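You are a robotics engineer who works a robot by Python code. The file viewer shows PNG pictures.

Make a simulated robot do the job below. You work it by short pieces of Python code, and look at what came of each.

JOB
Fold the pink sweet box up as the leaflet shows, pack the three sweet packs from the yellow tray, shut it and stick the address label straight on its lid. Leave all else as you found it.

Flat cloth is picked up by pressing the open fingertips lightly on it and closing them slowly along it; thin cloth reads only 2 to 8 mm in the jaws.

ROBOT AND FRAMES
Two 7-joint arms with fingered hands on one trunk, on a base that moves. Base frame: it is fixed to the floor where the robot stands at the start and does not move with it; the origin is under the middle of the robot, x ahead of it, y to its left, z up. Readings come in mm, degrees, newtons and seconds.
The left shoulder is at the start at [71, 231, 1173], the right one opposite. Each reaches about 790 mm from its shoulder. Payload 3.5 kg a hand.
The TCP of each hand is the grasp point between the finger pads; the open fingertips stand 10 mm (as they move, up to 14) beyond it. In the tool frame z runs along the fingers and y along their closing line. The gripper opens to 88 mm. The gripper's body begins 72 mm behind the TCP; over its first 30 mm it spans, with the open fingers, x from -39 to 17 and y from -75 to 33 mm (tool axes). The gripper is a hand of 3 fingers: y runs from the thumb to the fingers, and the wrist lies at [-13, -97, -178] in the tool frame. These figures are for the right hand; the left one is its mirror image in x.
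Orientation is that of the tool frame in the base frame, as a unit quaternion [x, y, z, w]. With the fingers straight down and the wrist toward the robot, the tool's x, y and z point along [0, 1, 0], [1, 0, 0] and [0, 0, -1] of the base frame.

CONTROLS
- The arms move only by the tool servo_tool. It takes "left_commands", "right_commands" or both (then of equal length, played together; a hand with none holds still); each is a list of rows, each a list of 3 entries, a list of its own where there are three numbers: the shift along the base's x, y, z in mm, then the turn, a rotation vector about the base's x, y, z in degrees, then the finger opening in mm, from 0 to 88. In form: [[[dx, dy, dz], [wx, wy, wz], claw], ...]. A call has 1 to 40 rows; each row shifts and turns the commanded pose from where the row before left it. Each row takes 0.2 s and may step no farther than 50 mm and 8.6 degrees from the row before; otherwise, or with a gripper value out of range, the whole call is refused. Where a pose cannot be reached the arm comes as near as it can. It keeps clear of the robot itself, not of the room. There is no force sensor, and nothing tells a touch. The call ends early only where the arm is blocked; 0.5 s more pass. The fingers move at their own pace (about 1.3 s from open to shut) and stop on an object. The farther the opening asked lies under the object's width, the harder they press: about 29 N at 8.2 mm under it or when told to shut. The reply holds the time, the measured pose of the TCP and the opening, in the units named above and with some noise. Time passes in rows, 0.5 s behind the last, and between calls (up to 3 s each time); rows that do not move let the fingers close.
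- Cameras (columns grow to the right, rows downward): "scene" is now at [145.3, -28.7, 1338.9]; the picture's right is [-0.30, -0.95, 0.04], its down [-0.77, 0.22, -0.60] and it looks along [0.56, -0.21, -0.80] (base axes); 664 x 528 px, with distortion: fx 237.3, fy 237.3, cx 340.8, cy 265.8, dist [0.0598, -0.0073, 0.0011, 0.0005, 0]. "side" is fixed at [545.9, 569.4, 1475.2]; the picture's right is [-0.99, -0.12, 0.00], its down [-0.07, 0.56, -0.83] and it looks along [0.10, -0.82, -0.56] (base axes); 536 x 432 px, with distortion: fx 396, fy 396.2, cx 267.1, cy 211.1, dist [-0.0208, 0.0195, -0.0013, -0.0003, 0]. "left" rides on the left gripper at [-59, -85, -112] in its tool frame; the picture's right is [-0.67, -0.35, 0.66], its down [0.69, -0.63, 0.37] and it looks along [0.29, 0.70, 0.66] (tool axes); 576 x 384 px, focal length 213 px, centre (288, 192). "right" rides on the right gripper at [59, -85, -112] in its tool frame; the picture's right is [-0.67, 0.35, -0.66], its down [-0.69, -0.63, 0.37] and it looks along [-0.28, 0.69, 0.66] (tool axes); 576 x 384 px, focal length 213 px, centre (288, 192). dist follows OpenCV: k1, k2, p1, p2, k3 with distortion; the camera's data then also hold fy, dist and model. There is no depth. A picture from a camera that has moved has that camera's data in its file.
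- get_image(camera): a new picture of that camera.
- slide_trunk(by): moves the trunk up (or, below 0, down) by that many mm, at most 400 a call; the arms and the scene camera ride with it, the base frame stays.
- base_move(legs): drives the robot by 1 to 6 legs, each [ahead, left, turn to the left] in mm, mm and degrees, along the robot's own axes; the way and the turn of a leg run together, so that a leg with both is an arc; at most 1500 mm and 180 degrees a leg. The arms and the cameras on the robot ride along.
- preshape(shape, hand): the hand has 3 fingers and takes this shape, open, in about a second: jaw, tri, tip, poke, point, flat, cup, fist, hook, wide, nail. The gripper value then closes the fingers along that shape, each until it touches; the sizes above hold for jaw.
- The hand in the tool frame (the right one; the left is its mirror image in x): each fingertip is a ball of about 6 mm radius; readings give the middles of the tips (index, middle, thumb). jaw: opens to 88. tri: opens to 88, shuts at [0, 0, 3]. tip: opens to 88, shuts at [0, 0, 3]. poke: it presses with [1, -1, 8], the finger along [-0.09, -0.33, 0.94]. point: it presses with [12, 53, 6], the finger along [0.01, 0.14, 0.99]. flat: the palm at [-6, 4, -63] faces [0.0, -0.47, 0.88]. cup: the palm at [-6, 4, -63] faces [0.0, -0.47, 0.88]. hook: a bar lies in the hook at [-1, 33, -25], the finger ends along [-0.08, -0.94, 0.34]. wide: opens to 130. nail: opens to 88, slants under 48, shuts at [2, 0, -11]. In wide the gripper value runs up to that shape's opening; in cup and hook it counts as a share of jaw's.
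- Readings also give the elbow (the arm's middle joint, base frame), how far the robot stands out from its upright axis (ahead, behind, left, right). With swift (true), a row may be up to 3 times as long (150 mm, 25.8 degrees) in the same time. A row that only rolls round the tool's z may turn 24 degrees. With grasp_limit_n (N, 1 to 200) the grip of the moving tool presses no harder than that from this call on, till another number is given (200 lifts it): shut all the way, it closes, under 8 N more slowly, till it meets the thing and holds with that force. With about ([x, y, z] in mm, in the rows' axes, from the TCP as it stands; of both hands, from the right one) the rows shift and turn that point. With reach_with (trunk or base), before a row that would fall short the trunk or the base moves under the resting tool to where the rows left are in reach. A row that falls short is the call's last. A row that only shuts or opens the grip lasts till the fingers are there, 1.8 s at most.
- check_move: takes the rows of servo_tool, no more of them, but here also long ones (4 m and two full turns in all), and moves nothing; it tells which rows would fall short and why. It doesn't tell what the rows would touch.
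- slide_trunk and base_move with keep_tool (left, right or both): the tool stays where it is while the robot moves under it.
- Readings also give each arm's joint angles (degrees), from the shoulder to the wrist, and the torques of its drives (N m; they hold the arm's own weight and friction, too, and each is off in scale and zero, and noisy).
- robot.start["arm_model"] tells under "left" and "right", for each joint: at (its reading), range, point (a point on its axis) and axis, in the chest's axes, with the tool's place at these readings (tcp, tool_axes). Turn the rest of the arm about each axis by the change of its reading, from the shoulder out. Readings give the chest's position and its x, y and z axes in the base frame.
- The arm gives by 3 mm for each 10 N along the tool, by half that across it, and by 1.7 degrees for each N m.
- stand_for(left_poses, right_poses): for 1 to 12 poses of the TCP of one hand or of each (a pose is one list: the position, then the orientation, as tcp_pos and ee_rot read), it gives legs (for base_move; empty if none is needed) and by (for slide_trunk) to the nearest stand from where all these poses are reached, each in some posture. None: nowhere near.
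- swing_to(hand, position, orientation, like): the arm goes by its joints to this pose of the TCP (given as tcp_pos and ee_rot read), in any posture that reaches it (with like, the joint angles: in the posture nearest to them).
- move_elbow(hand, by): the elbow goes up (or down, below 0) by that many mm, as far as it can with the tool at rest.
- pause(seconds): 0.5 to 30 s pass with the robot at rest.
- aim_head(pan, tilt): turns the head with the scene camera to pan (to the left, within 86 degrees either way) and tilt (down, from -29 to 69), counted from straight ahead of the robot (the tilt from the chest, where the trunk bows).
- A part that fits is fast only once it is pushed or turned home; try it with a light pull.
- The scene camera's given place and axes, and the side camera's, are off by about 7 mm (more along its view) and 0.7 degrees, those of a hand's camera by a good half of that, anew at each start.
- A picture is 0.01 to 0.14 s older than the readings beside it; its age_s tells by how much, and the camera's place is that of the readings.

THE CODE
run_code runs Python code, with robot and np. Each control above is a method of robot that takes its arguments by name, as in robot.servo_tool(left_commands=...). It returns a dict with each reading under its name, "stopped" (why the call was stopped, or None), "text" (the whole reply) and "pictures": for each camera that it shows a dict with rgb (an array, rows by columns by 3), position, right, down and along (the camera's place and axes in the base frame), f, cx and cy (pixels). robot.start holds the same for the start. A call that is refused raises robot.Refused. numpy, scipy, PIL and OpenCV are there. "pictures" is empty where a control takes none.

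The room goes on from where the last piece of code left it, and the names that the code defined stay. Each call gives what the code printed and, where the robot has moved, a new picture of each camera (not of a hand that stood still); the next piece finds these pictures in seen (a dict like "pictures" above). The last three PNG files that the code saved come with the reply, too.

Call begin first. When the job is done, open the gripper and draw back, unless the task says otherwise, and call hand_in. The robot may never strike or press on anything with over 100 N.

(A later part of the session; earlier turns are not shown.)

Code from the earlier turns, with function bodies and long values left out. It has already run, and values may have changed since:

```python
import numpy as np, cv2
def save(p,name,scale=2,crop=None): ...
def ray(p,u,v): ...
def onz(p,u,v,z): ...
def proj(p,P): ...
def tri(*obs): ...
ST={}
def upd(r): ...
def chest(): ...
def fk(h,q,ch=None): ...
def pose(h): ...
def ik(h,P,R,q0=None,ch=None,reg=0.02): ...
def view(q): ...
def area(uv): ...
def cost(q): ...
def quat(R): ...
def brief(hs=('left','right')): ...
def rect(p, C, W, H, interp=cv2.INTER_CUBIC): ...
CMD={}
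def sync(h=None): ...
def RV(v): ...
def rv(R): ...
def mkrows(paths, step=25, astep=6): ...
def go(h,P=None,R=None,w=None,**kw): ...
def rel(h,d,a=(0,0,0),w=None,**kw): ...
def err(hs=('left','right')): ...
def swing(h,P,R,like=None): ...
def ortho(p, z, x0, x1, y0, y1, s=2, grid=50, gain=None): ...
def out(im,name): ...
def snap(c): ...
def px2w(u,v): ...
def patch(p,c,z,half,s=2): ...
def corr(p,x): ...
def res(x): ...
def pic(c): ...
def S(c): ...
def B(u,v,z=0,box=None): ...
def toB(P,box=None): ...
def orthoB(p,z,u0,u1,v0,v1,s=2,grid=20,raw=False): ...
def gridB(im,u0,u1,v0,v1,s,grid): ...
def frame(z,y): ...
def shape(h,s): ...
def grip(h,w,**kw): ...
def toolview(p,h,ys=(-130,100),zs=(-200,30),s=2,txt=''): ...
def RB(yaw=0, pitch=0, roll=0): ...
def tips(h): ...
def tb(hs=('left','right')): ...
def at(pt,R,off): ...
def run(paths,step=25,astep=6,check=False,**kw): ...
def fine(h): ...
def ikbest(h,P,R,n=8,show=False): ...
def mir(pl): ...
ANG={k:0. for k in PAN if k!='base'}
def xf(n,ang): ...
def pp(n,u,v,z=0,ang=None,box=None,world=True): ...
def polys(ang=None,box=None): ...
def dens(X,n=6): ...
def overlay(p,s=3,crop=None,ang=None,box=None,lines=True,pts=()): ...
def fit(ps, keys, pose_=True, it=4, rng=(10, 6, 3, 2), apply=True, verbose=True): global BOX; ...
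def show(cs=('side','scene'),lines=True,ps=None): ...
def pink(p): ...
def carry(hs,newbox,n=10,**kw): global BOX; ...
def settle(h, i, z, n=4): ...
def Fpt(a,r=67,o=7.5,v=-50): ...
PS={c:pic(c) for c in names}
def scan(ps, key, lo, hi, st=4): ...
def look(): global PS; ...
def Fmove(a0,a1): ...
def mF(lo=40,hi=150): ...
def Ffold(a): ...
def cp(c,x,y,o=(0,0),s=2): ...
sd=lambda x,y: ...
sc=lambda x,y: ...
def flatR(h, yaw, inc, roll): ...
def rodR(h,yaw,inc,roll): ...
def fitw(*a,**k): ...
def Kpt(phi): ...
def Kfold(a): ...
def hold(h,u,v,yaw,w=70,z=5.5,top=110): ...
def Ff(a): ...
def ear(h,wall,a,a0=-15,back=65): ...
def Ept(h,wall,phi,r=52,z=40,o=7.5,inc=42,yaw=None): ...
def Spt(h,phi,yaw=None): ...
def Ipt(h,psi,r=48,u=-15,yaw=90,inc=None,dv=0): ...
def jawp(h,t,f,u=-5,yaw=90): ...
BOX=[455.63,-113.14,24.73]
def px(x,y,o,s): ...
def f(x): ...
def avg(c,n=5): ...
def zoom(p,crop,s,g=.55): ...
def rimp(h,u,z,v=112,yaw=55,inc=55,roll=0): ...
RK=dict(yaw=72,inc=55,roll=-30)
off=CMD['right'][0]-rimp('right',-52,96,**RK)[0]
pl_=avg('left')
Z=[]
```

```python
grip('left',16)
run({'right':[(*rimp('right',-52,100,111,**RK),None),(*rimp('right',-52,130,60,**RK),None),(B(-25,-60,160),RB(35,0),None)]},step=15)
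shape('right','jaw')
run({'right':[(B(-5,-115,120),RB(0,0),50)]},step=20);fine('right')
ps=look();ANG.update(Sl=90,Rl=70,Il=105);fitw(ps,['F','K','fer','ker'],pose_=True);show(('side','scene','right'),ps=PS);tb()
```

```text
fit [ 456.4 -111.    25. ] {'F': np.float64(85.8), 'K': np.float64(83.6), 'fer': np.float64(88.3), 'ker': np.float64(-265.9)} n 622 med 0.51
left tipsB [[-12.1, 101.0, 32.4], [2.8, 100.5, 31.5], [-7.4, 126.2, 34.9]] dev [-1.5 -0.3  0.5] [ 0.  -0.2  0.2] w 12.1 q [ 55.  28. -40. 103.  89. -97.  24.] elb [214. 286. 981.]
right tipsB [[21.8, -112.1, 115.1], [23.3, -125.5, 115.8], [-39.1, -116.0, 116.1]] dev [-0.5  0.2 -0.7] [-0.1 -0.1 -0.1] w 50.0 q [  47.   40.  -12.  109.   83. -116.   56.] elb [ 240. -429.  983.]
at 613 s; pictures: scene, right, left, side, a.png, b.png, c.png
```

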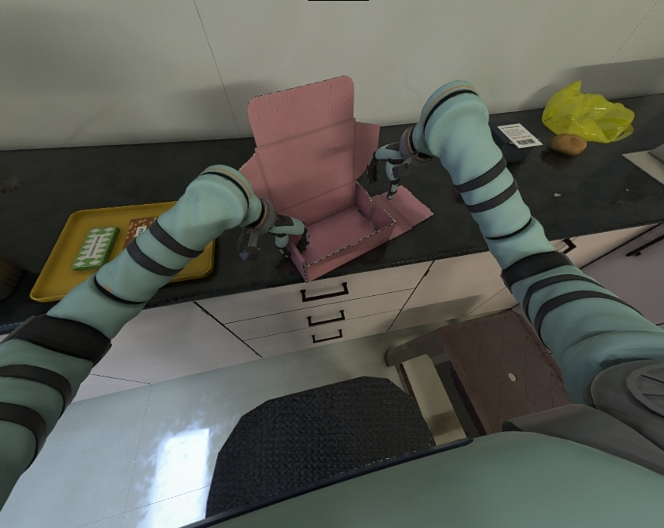

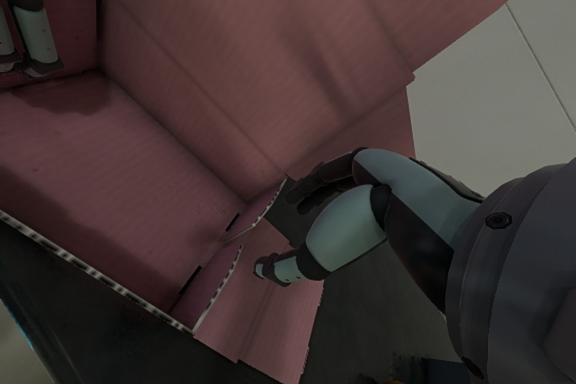

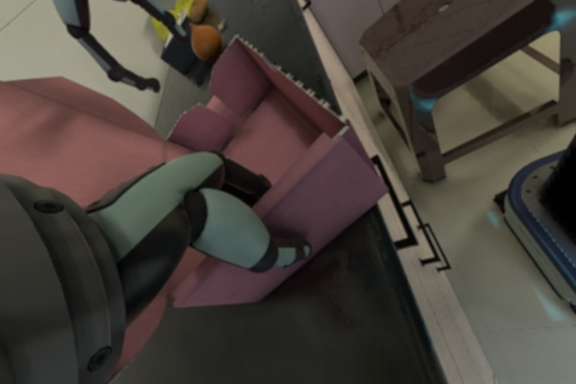

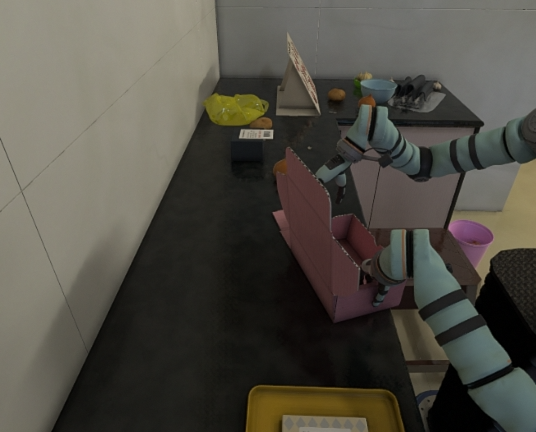

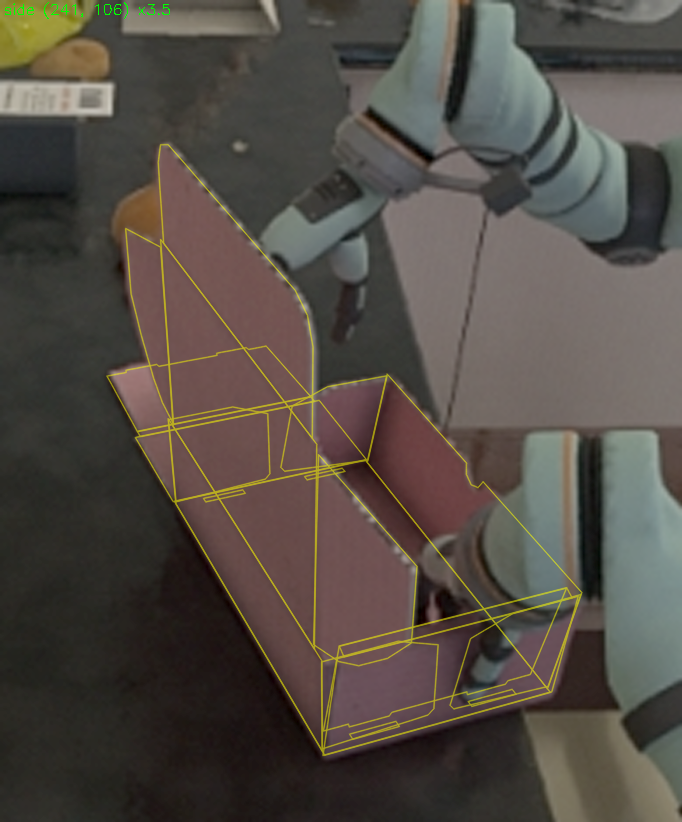

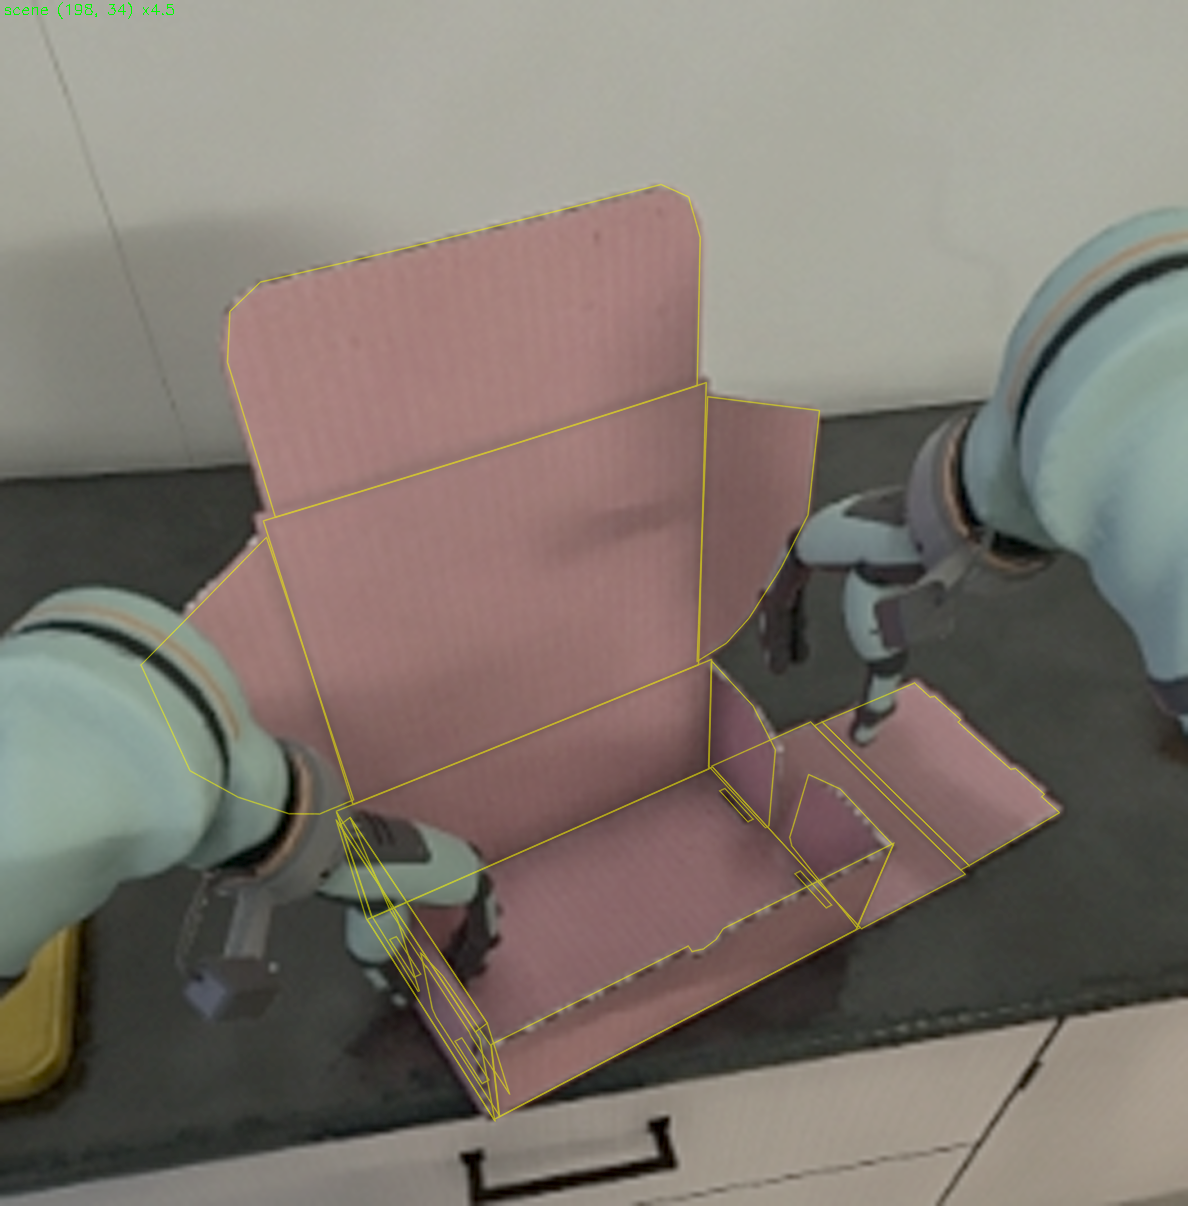

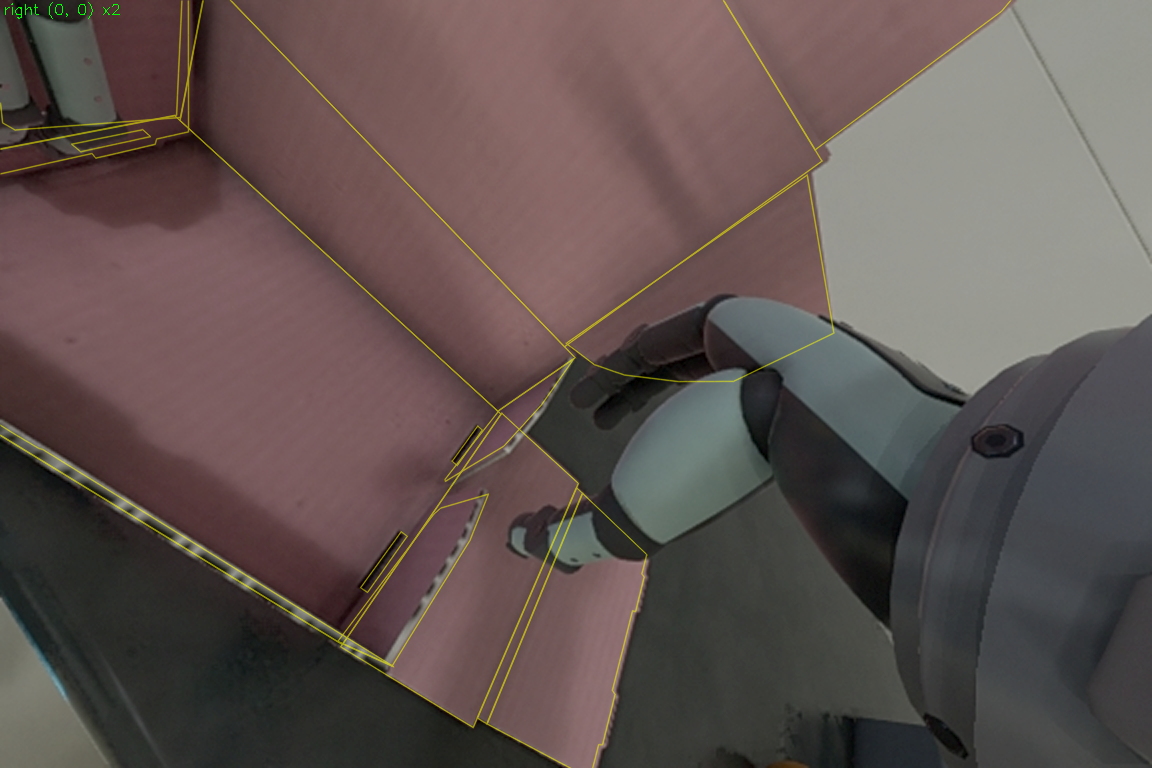

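```python
ANG['ker']=90.5;ANG['fer']=90.5
grip('left',26,grasp_limit_n=15)
go('right',B(1,-114.5,92),RB(0,0),54,step=10);fine('right');o=CMD['right'][0]-B(1,-114.5,92)
for z,w in ((84,54),(81,54),(78,48),(75,42)):
    go('right',B(1,-114.5,z)+o,None,w,step=1.5);tb(('right',))
    ps=look();fitw(ps,['F','K'],pose_=True)
show(('side','left','right'),ps=PS)
```

```text
right tipsB [[34.5, -111.1, 80.9], [33.4, -124.3, 80.9], [-32.9, -115.9, 81.7]] dev [-0.1 -1.3  0.5] [0.3 0.1 0.3] w 54.7 q [  44.   37.  -13.  106.   77. -109.   50.] elb [ 231. -417.  967.]
fit [ 454.8 -107.9   24.6] {'F': np.float64(86.1), 'K': np.float64(84.0)} n 651 med 0.56
right tipsB [[32.8, -109.9, 79.7], [32.9, -123.4, 79.3], [-33.5, -115.4, 79.9]] dev [-0.8 -0.6  1.8] [ 0.4 -0.1  0.3] w 54.1 q [  43.   37.  -13.  107.   76. -109.   51.] elb [ 227. -421.  964.]
fit [ 455.4 -107.1   24.6] {'F': np.float64(85.0), 'K': np.float64(88.5)} n 621 med 0.54
right tipsB [[23.4, -108.8, 76.4], [29.6, -123.0, 77.0], [-21.2, -114.5, 77.6]] dev [-0.8  0.2  2. ] [0.3 0.1 0.3] w 37.9 q [  43.   36.  -12.  107.   76. -110.   50.] elb [ 227. -419.  960.]
fit [ 456.  -107.1   24.5] {'F': np.float64(85.3), 'K': np.float64(85.0)} n 629 med 0.6
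right tipsB [[20.9, -111.1, 75.0], [26.9, -124.9, 75.5], [-17.9, -115.6, 77.8]] dev [-0.3 -1.1  3. ] [0.3 0.1 0.3] w 34.6 q [  43.   35.  -12.  106.   75. -109.   50.] elb [ 226. -414.  959.]
fit [ 456.7 -106.5   24.9] {'F': np.float64(85.2), 'K': np.float64(85.8)} n 615 med 0.58
at 622 s; pictures: scene, right, left, side, a.png, b.png, c.png
```

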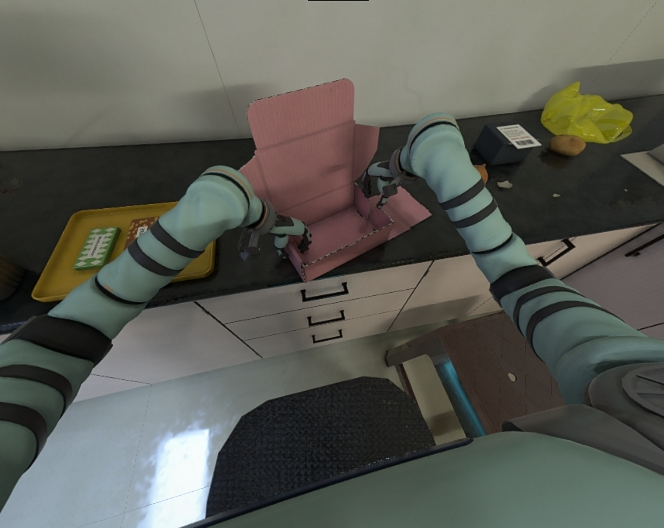

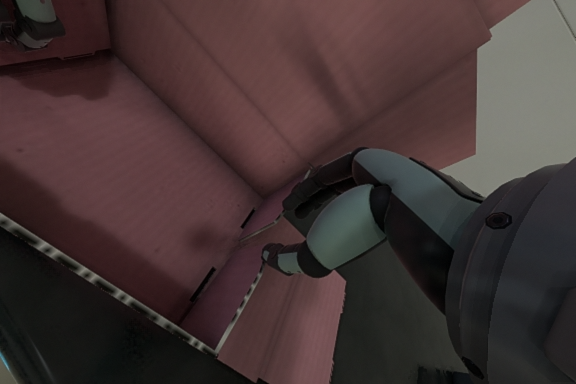

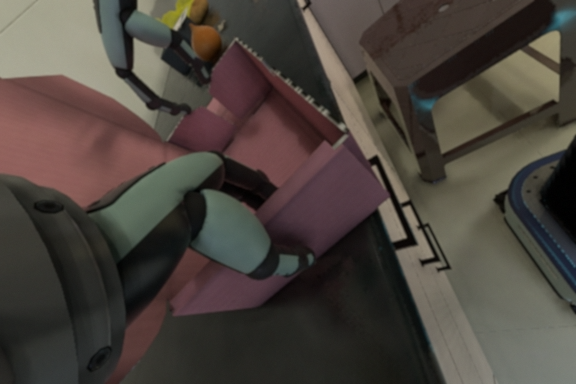

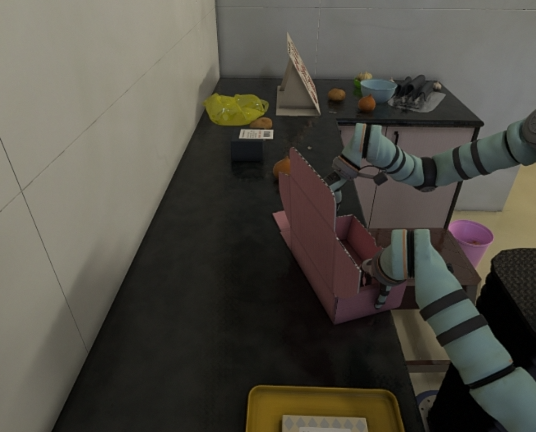

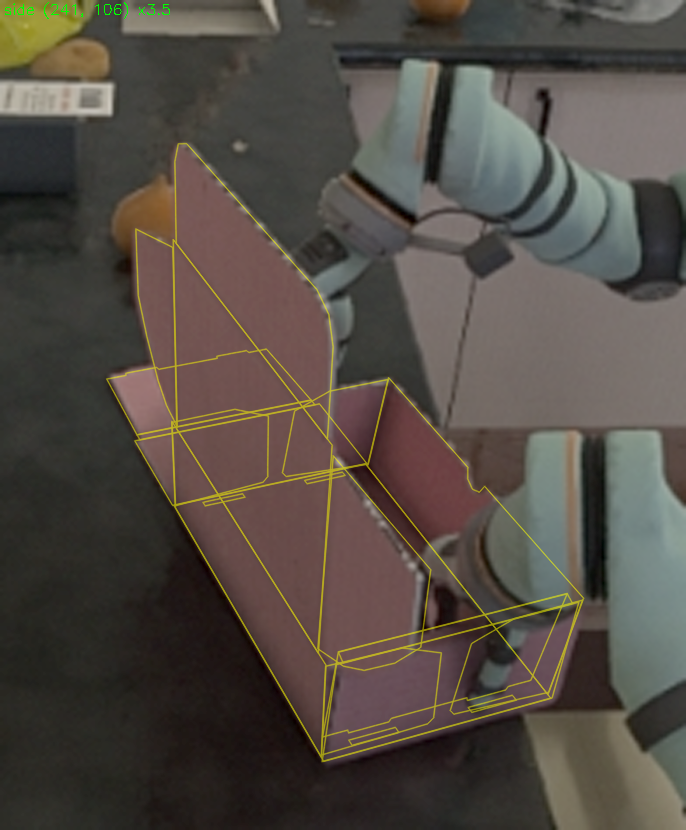

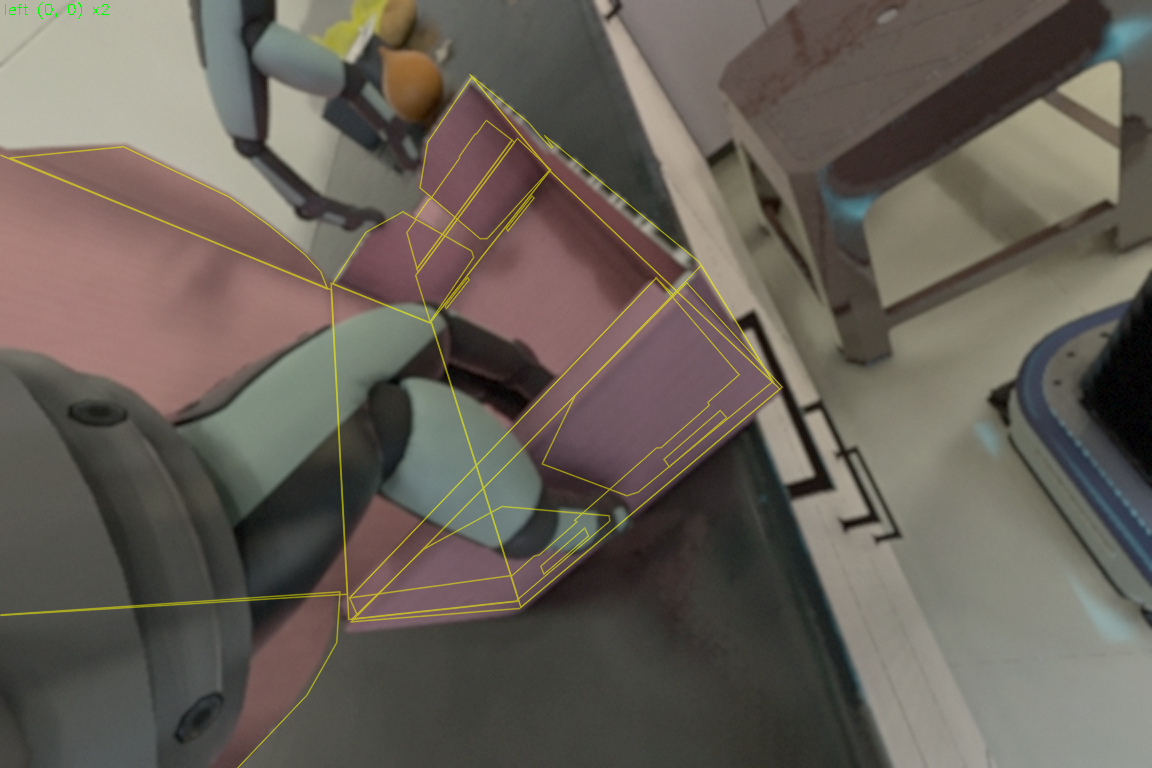

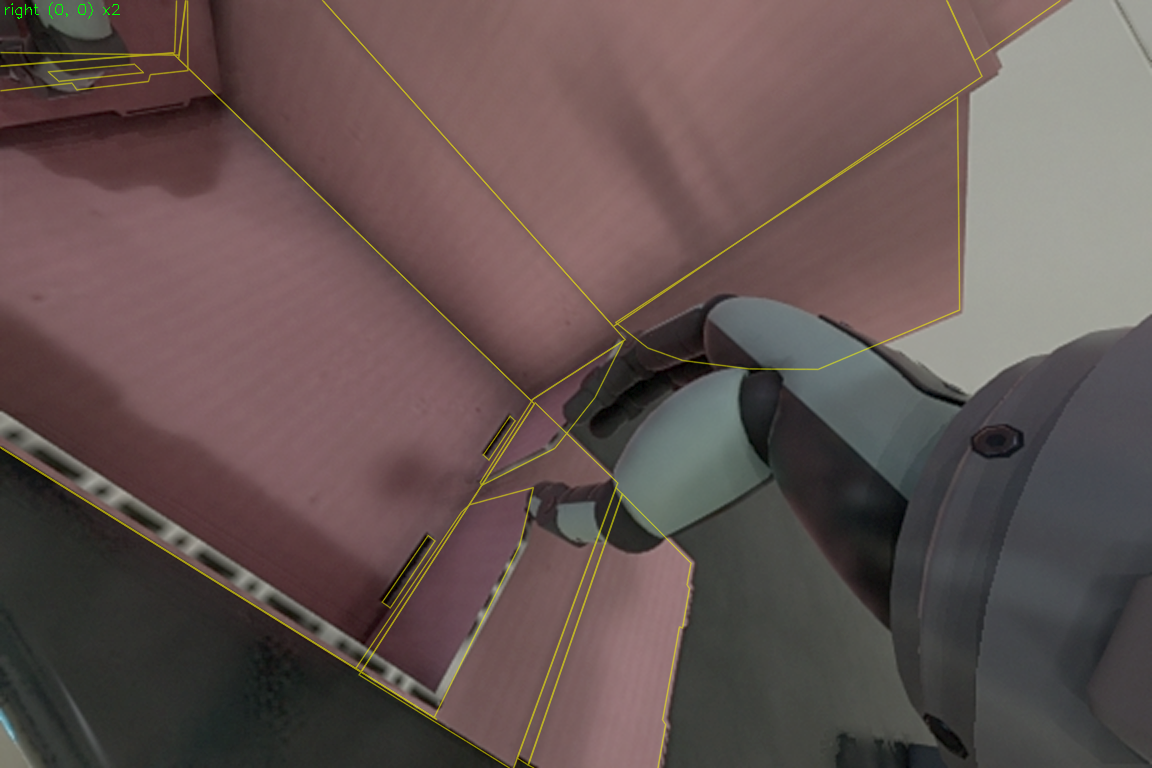

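```python
pl_=avg('left');pr=avg('right');psd=avg('side')
out(zoom(pl_,(290,100,400,215),9),'a.png');out(zoom(pr,(160,160,330,370),5),'b.png');out(zoom(psd,(320,270,420,330),12),'c.png')
```

```text
at 623 s; pictures: a.png, b.png, c.png
```

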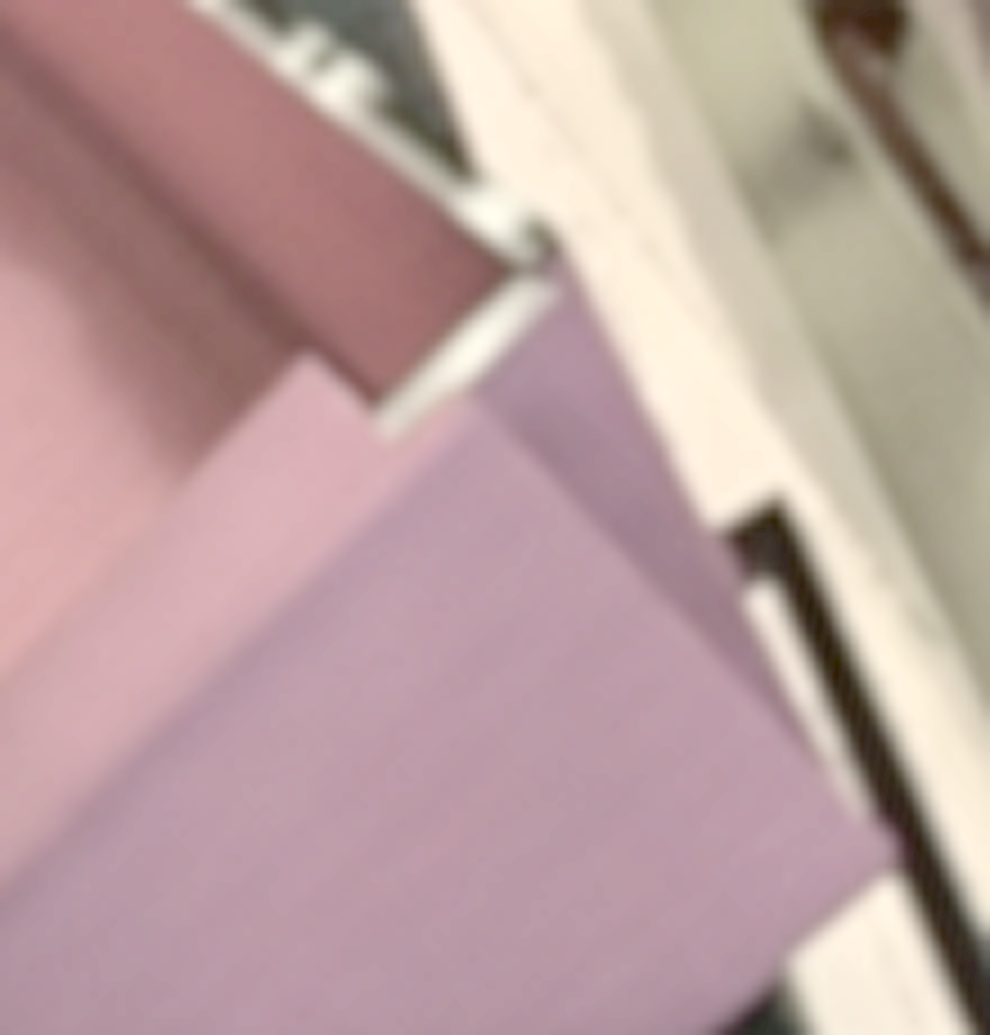

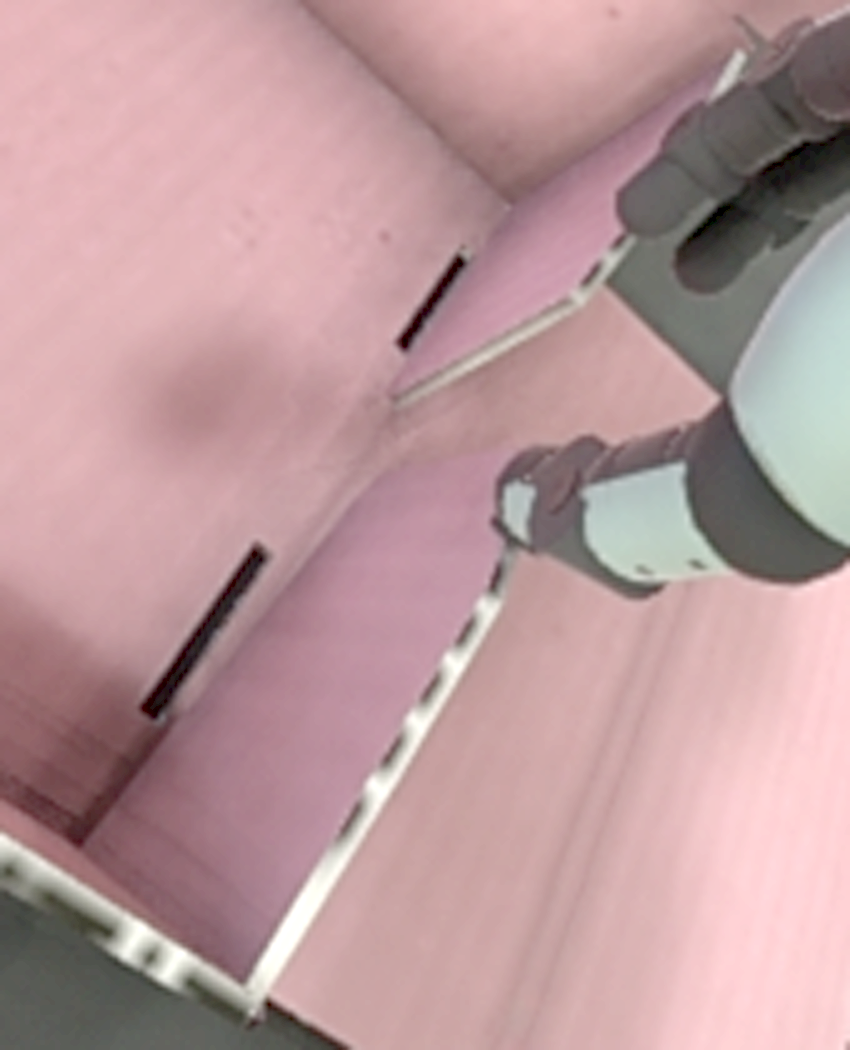

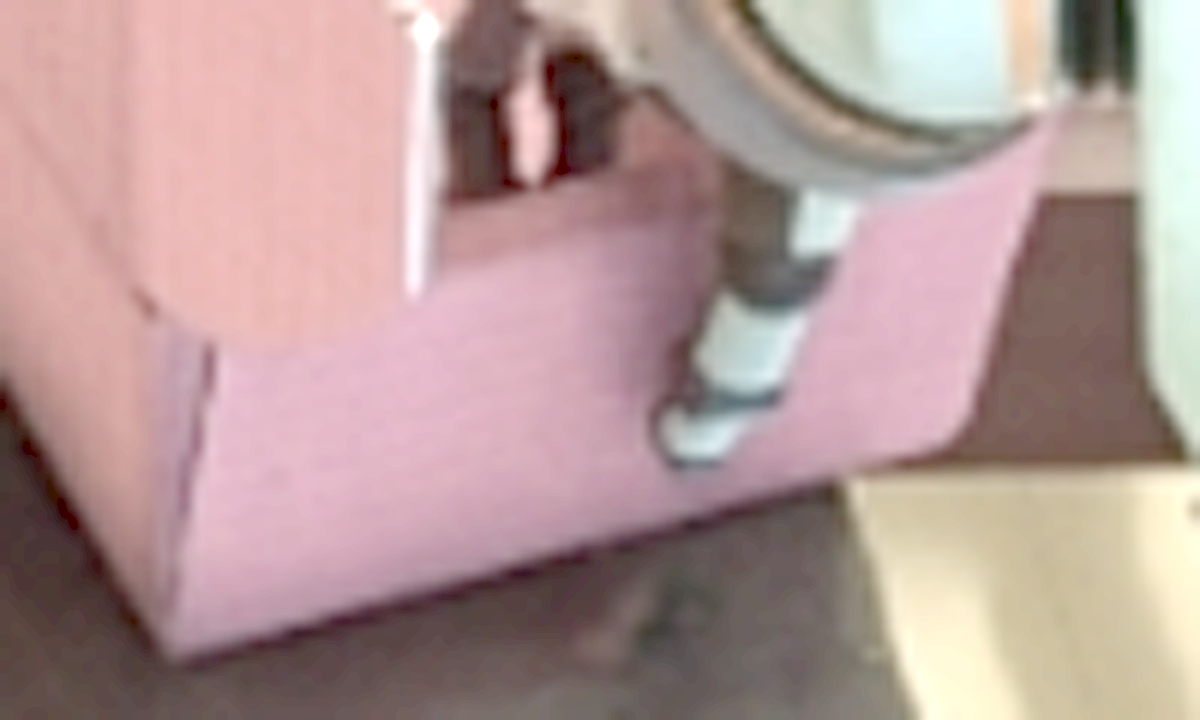

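```python
run({'left':[jawp('left',(128,37),(101,35))]},step=2,astep=2)
run({'left':[jawp('left',(125,37),(104,35))]},step=2,astep=2)
grip('left',0,grasp_limit_n=8)
rel('right',[0,0,8],w=40,step=3); run({'right':[(B(-20,-100,150),RB(0,0),40)]},step=15)
shape('right','fist')
def campose(h,C,R): return (np.array(C)-R@np.array([59 if h=='right' else -59,-85,-112.]),R)
P,R=campose('right',B(-155,112,97),RB(5,60))
path=[(B(-50,-30,160),RB(5,35),None),(B(-35,30,140),RB(5,55),None),(P,R,None)]
run({'right':path},check=True);print(toB(P));tb()
```

```text
12 every row is in reach
right fingertips at the last pose, as now bent (base frame): [[379.0, -69.0, 987.0], [386.0, -80.0, 985.0], [406.0, -39.0, 992.0]]
[-10.9  65.4 114.6]
left tipsB [[-11.6, 103.2, 33.8], [4.2, 101.7, 36.1], [-5.6, 126.1, 38.3]] dev [-1.1  0.9  0.5] [ 0.1  0.1 -0.1] w 12.5 q [ 56.  29. -40. 102.  90. -98.  24.] elb [217. 291. 983.]
right tipsB [[-22.9, -92.4, 198.4], [-25.4, -105.5, 197.7], [0.1, -79.5, 168.4]] dev [0.4 2.4 1.4] [ 0.1  0.1 -0.1] w 0.2 q [  51.   42.  -13.  113.   90. -122.   66.] elb [ 253. -430. 1001.]
at 629 s; pictures: scene, right, left, side
```

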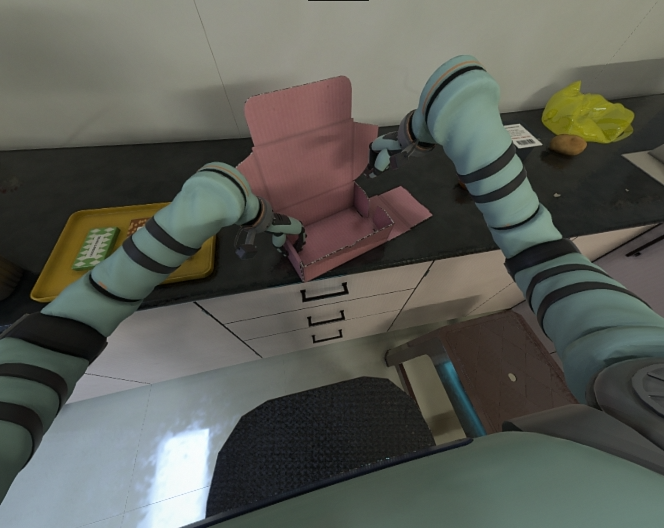

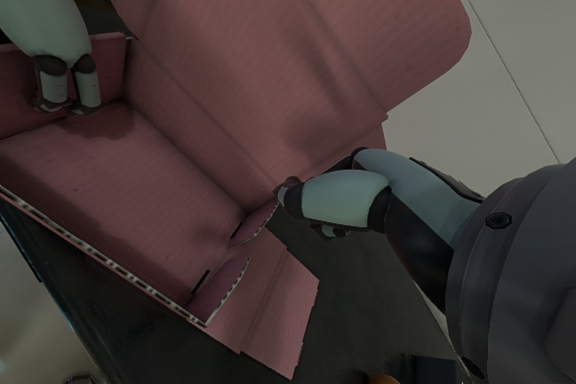

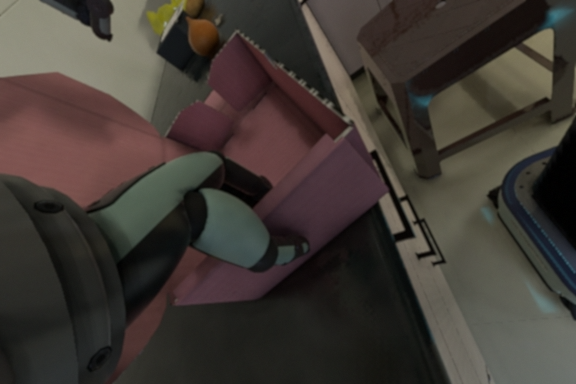

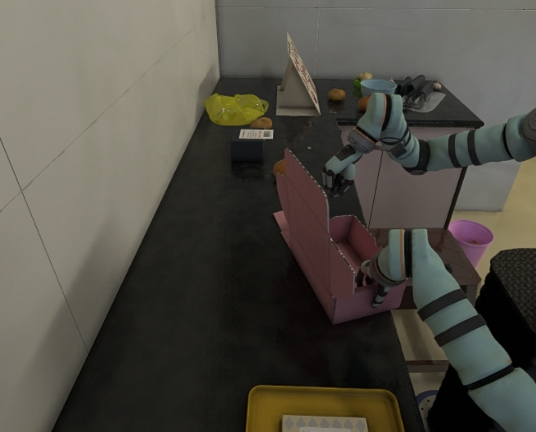

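```python
P,R=campose('right',B(-155,108,97),RB(-12,58));print(toB(P))
path=[(B(-50,-40,165),RB(-5,35),None),(B(-35,10,145),RB(-12,55),None),(P,R,None)]
run({'right':path},step=15)
ps=look();pr=avg('right');out(overlay(pr,2),'a.png');c=proj(pr,B(-75,114,77))[0].astype(int);print(c,toB(pr['position']));out(zoom(pr,(c[0]-50,c[1]-50,c[0]+50,c[1]+50),11),'b.png')
```

```text
[-30.3  21.2 109.7]
[113 172] [-158.2  109.7   91.7]
at 633 s; pictures: scene, right, side, a.png, b.png
```

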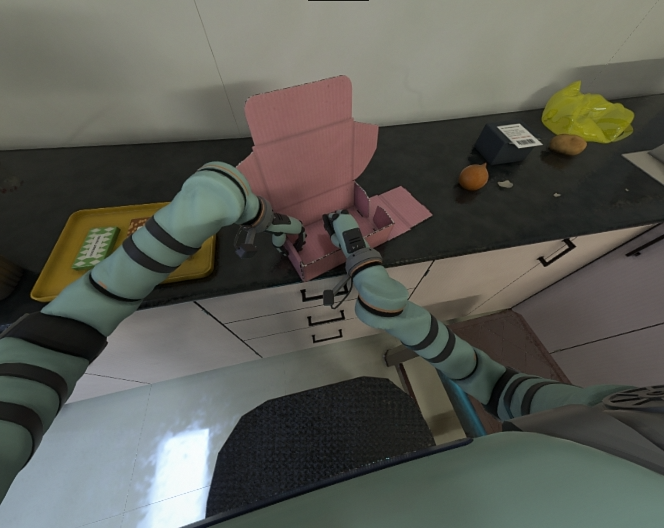

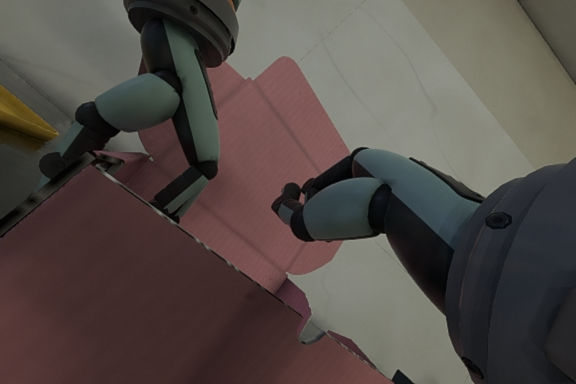

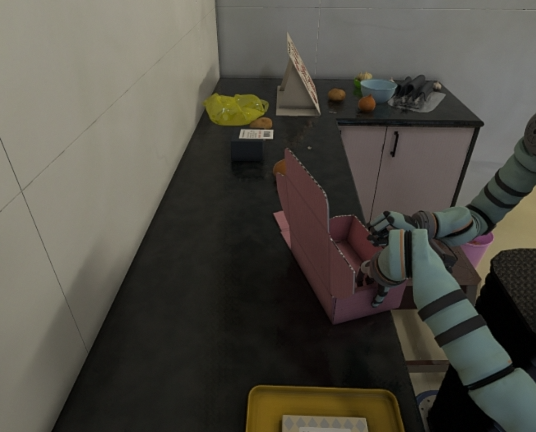

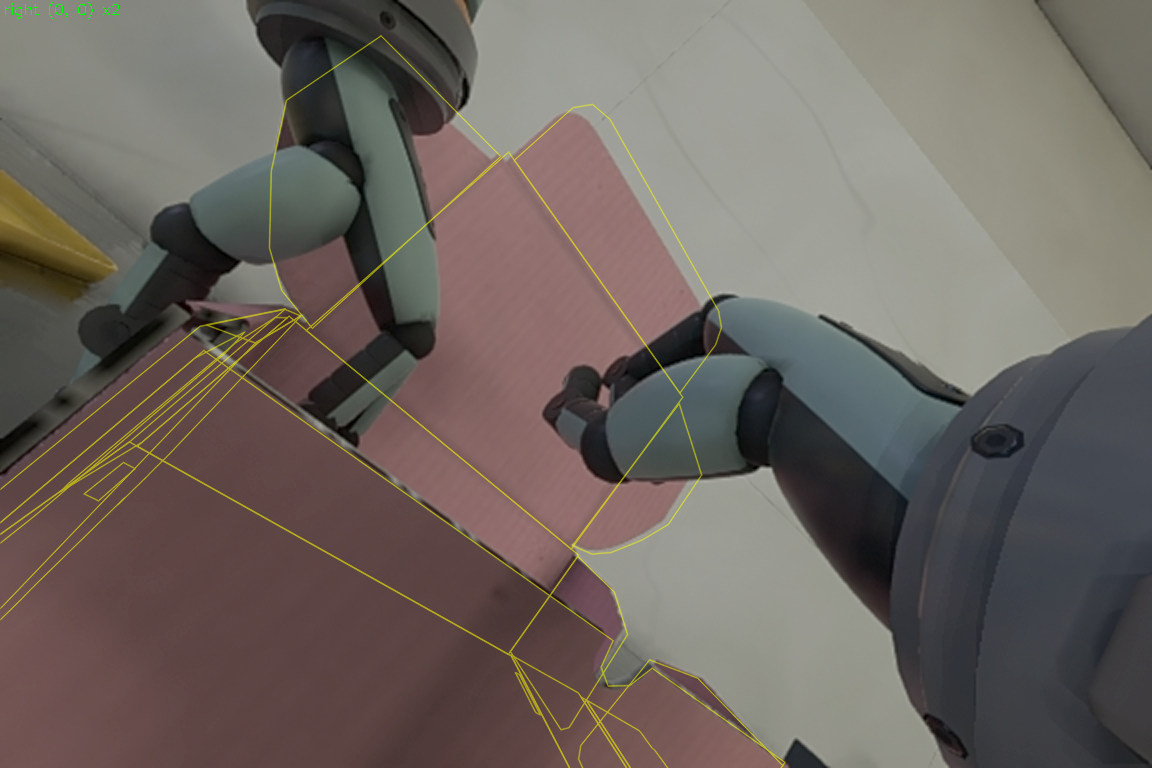

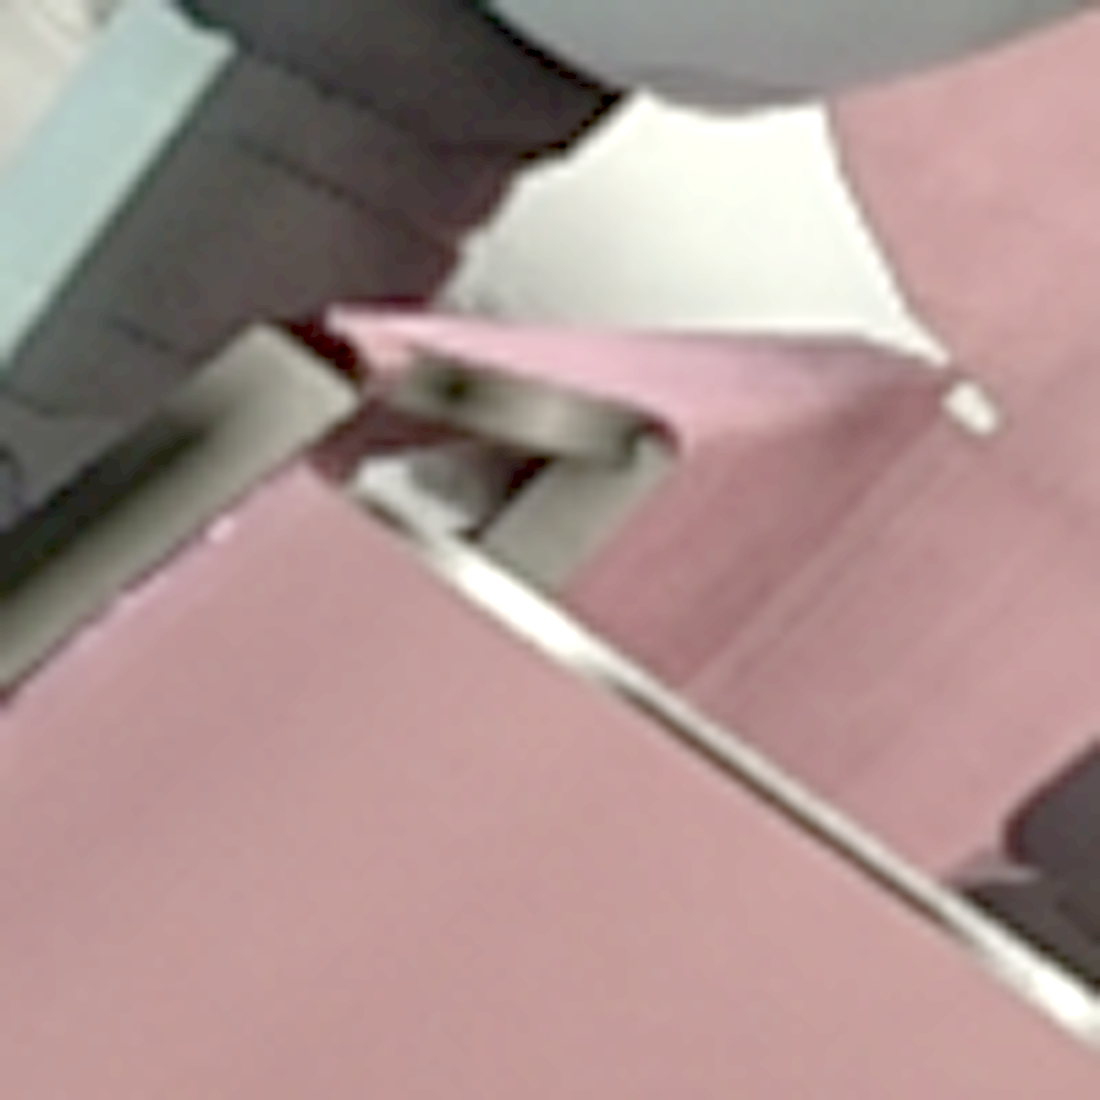

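```python
def orthoU(p,u,v0,v1,z0,z1,s=25,grid=5):
    vs=np.arange(v1,v0,-1/s);zs=np.arange(z1,z0,-1/s);V,Zz=np.meshgrid(vs,zs)
    m=proj(p,B(np.full(V.shape,float(u)),V,Zz).reshape(-1,3)).reshape(len(zs),len(vs),2).astype('float32')
    im=cv2.remap(p['rgb'],m[...,0],m[...,1],cv2.INTER_CUBIC).astype(float);im=(255*np.clip(im/np.percentile(im,99),0,1)**.6).astype('uint8')
    for v in np.arange(np.ceil(v0/grid)*grid,v1,grid):
        x=int((v1-v)*s);im[:,x]=(0,160,0);cv2.putText(im,'%d'%v,(x+2,14),0,.5,(0,255,0),1)
    for z in np.arange(np.ceil(z0/grid)*grid,z1,grid):
        y=min(len(zs)-1,int((z1-z)*s));im[y]=(0,160,0);cv2.putText(im,'%d'%z,(2,y-2),0,.5,(0,255,0),1)
    return im
out(orthoU(pr,-72,95,135,62,95),'a.png')
fitw(ps,['F','K','Wl'],pose_=True);tb()
```

```text
Traceback (most recent call last):
  File "code104", line 10, in <module>
    out(orthoU(pr,-72,95,135,62,95),'a.png')
        ~~~~~~^^^^^^^^^^^^^^^^^^^^^
  File "code104", line 6, in orthoU
    x=int((v1-v)*s);im[:,x]=(0,160,0);cv2.putText(im,'%d'%v,(x+2,14),0,.5,(0,255,0),1)
                    ~~^^^^^
IndexError: index 1000 is out of bounds for axis 1 with size 1000
at 633 s; pictures: none, as the robot has not moved
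```

```python
out(orthoU(pr,-72,96,136,61,96),'a.png')
fitw(ps,['F','K','Wl'],pose_=True);tb()
```

```text
fit [ 456.4 -103.3   24. ] {'F': np.float64(85.2), 'K': np.float64(83.3), 'Wl': np.float64(22.8)} n 634 med 0.59
left tipsB [[-14.3, 100.2, 33.8], [1.6, 98.9, 36.1], [-8.6, 123.1, 37.7]] dev [-1.1  1.2  0.5] [ 0.1  0.1 -0.1] w 12.4 q [ 56.  29. -40. 102.  90. -98.  24.] elb [216. 289. 982.]
right tipsB [[-70.8, 30.3, 131.1], [-75.2, 17.4, 129.9], [-33.5, 33.9, 130.4]] dev [ 0.6 -0.5 -0.8] [-0.   0.3 -0.2] w 80.4 q [ 13.  20. -36. 130. -31. -57.  69.] elb [  72. -371.  856.]
at 633 s; pictures: a.png
```

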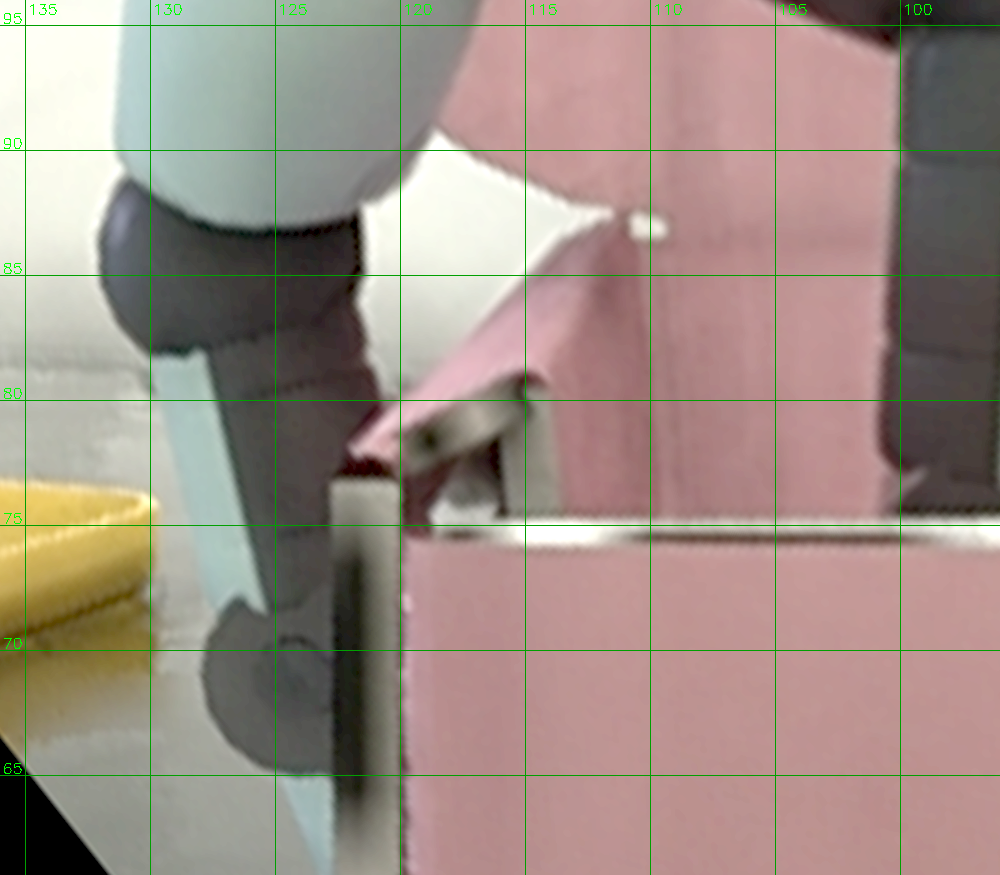

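```python
run({'right':[(B(-45,0,150),RB(-5,50),None),(B(-50,-40,170),RB(15,30),None),(B(-50,-30,170),RB(55,20),None)]},step=20)
shape('right','poke')
grip('left',0,grasp_limit_n=15)
rel('left',[35,0,0],step=4)
BOX[0]+=33
ps=look();ANG.update(Rl=65,Il=116,Wl=15);fitw(ps,['F','K'],pose_=True);show(('side','scene','left'),ps=PS);tb();print(ST['right_fingertips'])
```

```text
fit [ 484.3 -112.7   20.1] {'F': np.float64(86.0), 'K': np.float64(83.1)} n 730 med 0.65
left tipsB [[-8.4, 108.7, 34.4], [4.5, 108.2, 33.4], [-5.9, 125.7, 36.8]] dev [ 0.3  0.3 -0.4] [ 0.   0.1 -0.2] w 7.1 q [ 59.  26. -38.  93.  90. -97.  18.] elb [230. 272. 988.]
right tipsB [[-73.0, -14.2, 169.9], [-73.1, -34.0, 206.5], [-82.5, -25.2, 202.3]] dev [-1.  -1.1  1.1] [-0.1 -0.1 -0.2] w 0.2 q [ 49.  60. -24. 112. 121. -71.  -7.] elb [ 222. -499. 1055.]
[[1.9, 0.5, 1.4], [-8.4, -3.0, -38.7], [4.3, -1.9, -33.9]]
at 641 s; pictures: scene, right, left, side, a.png, b.png, c.png
```

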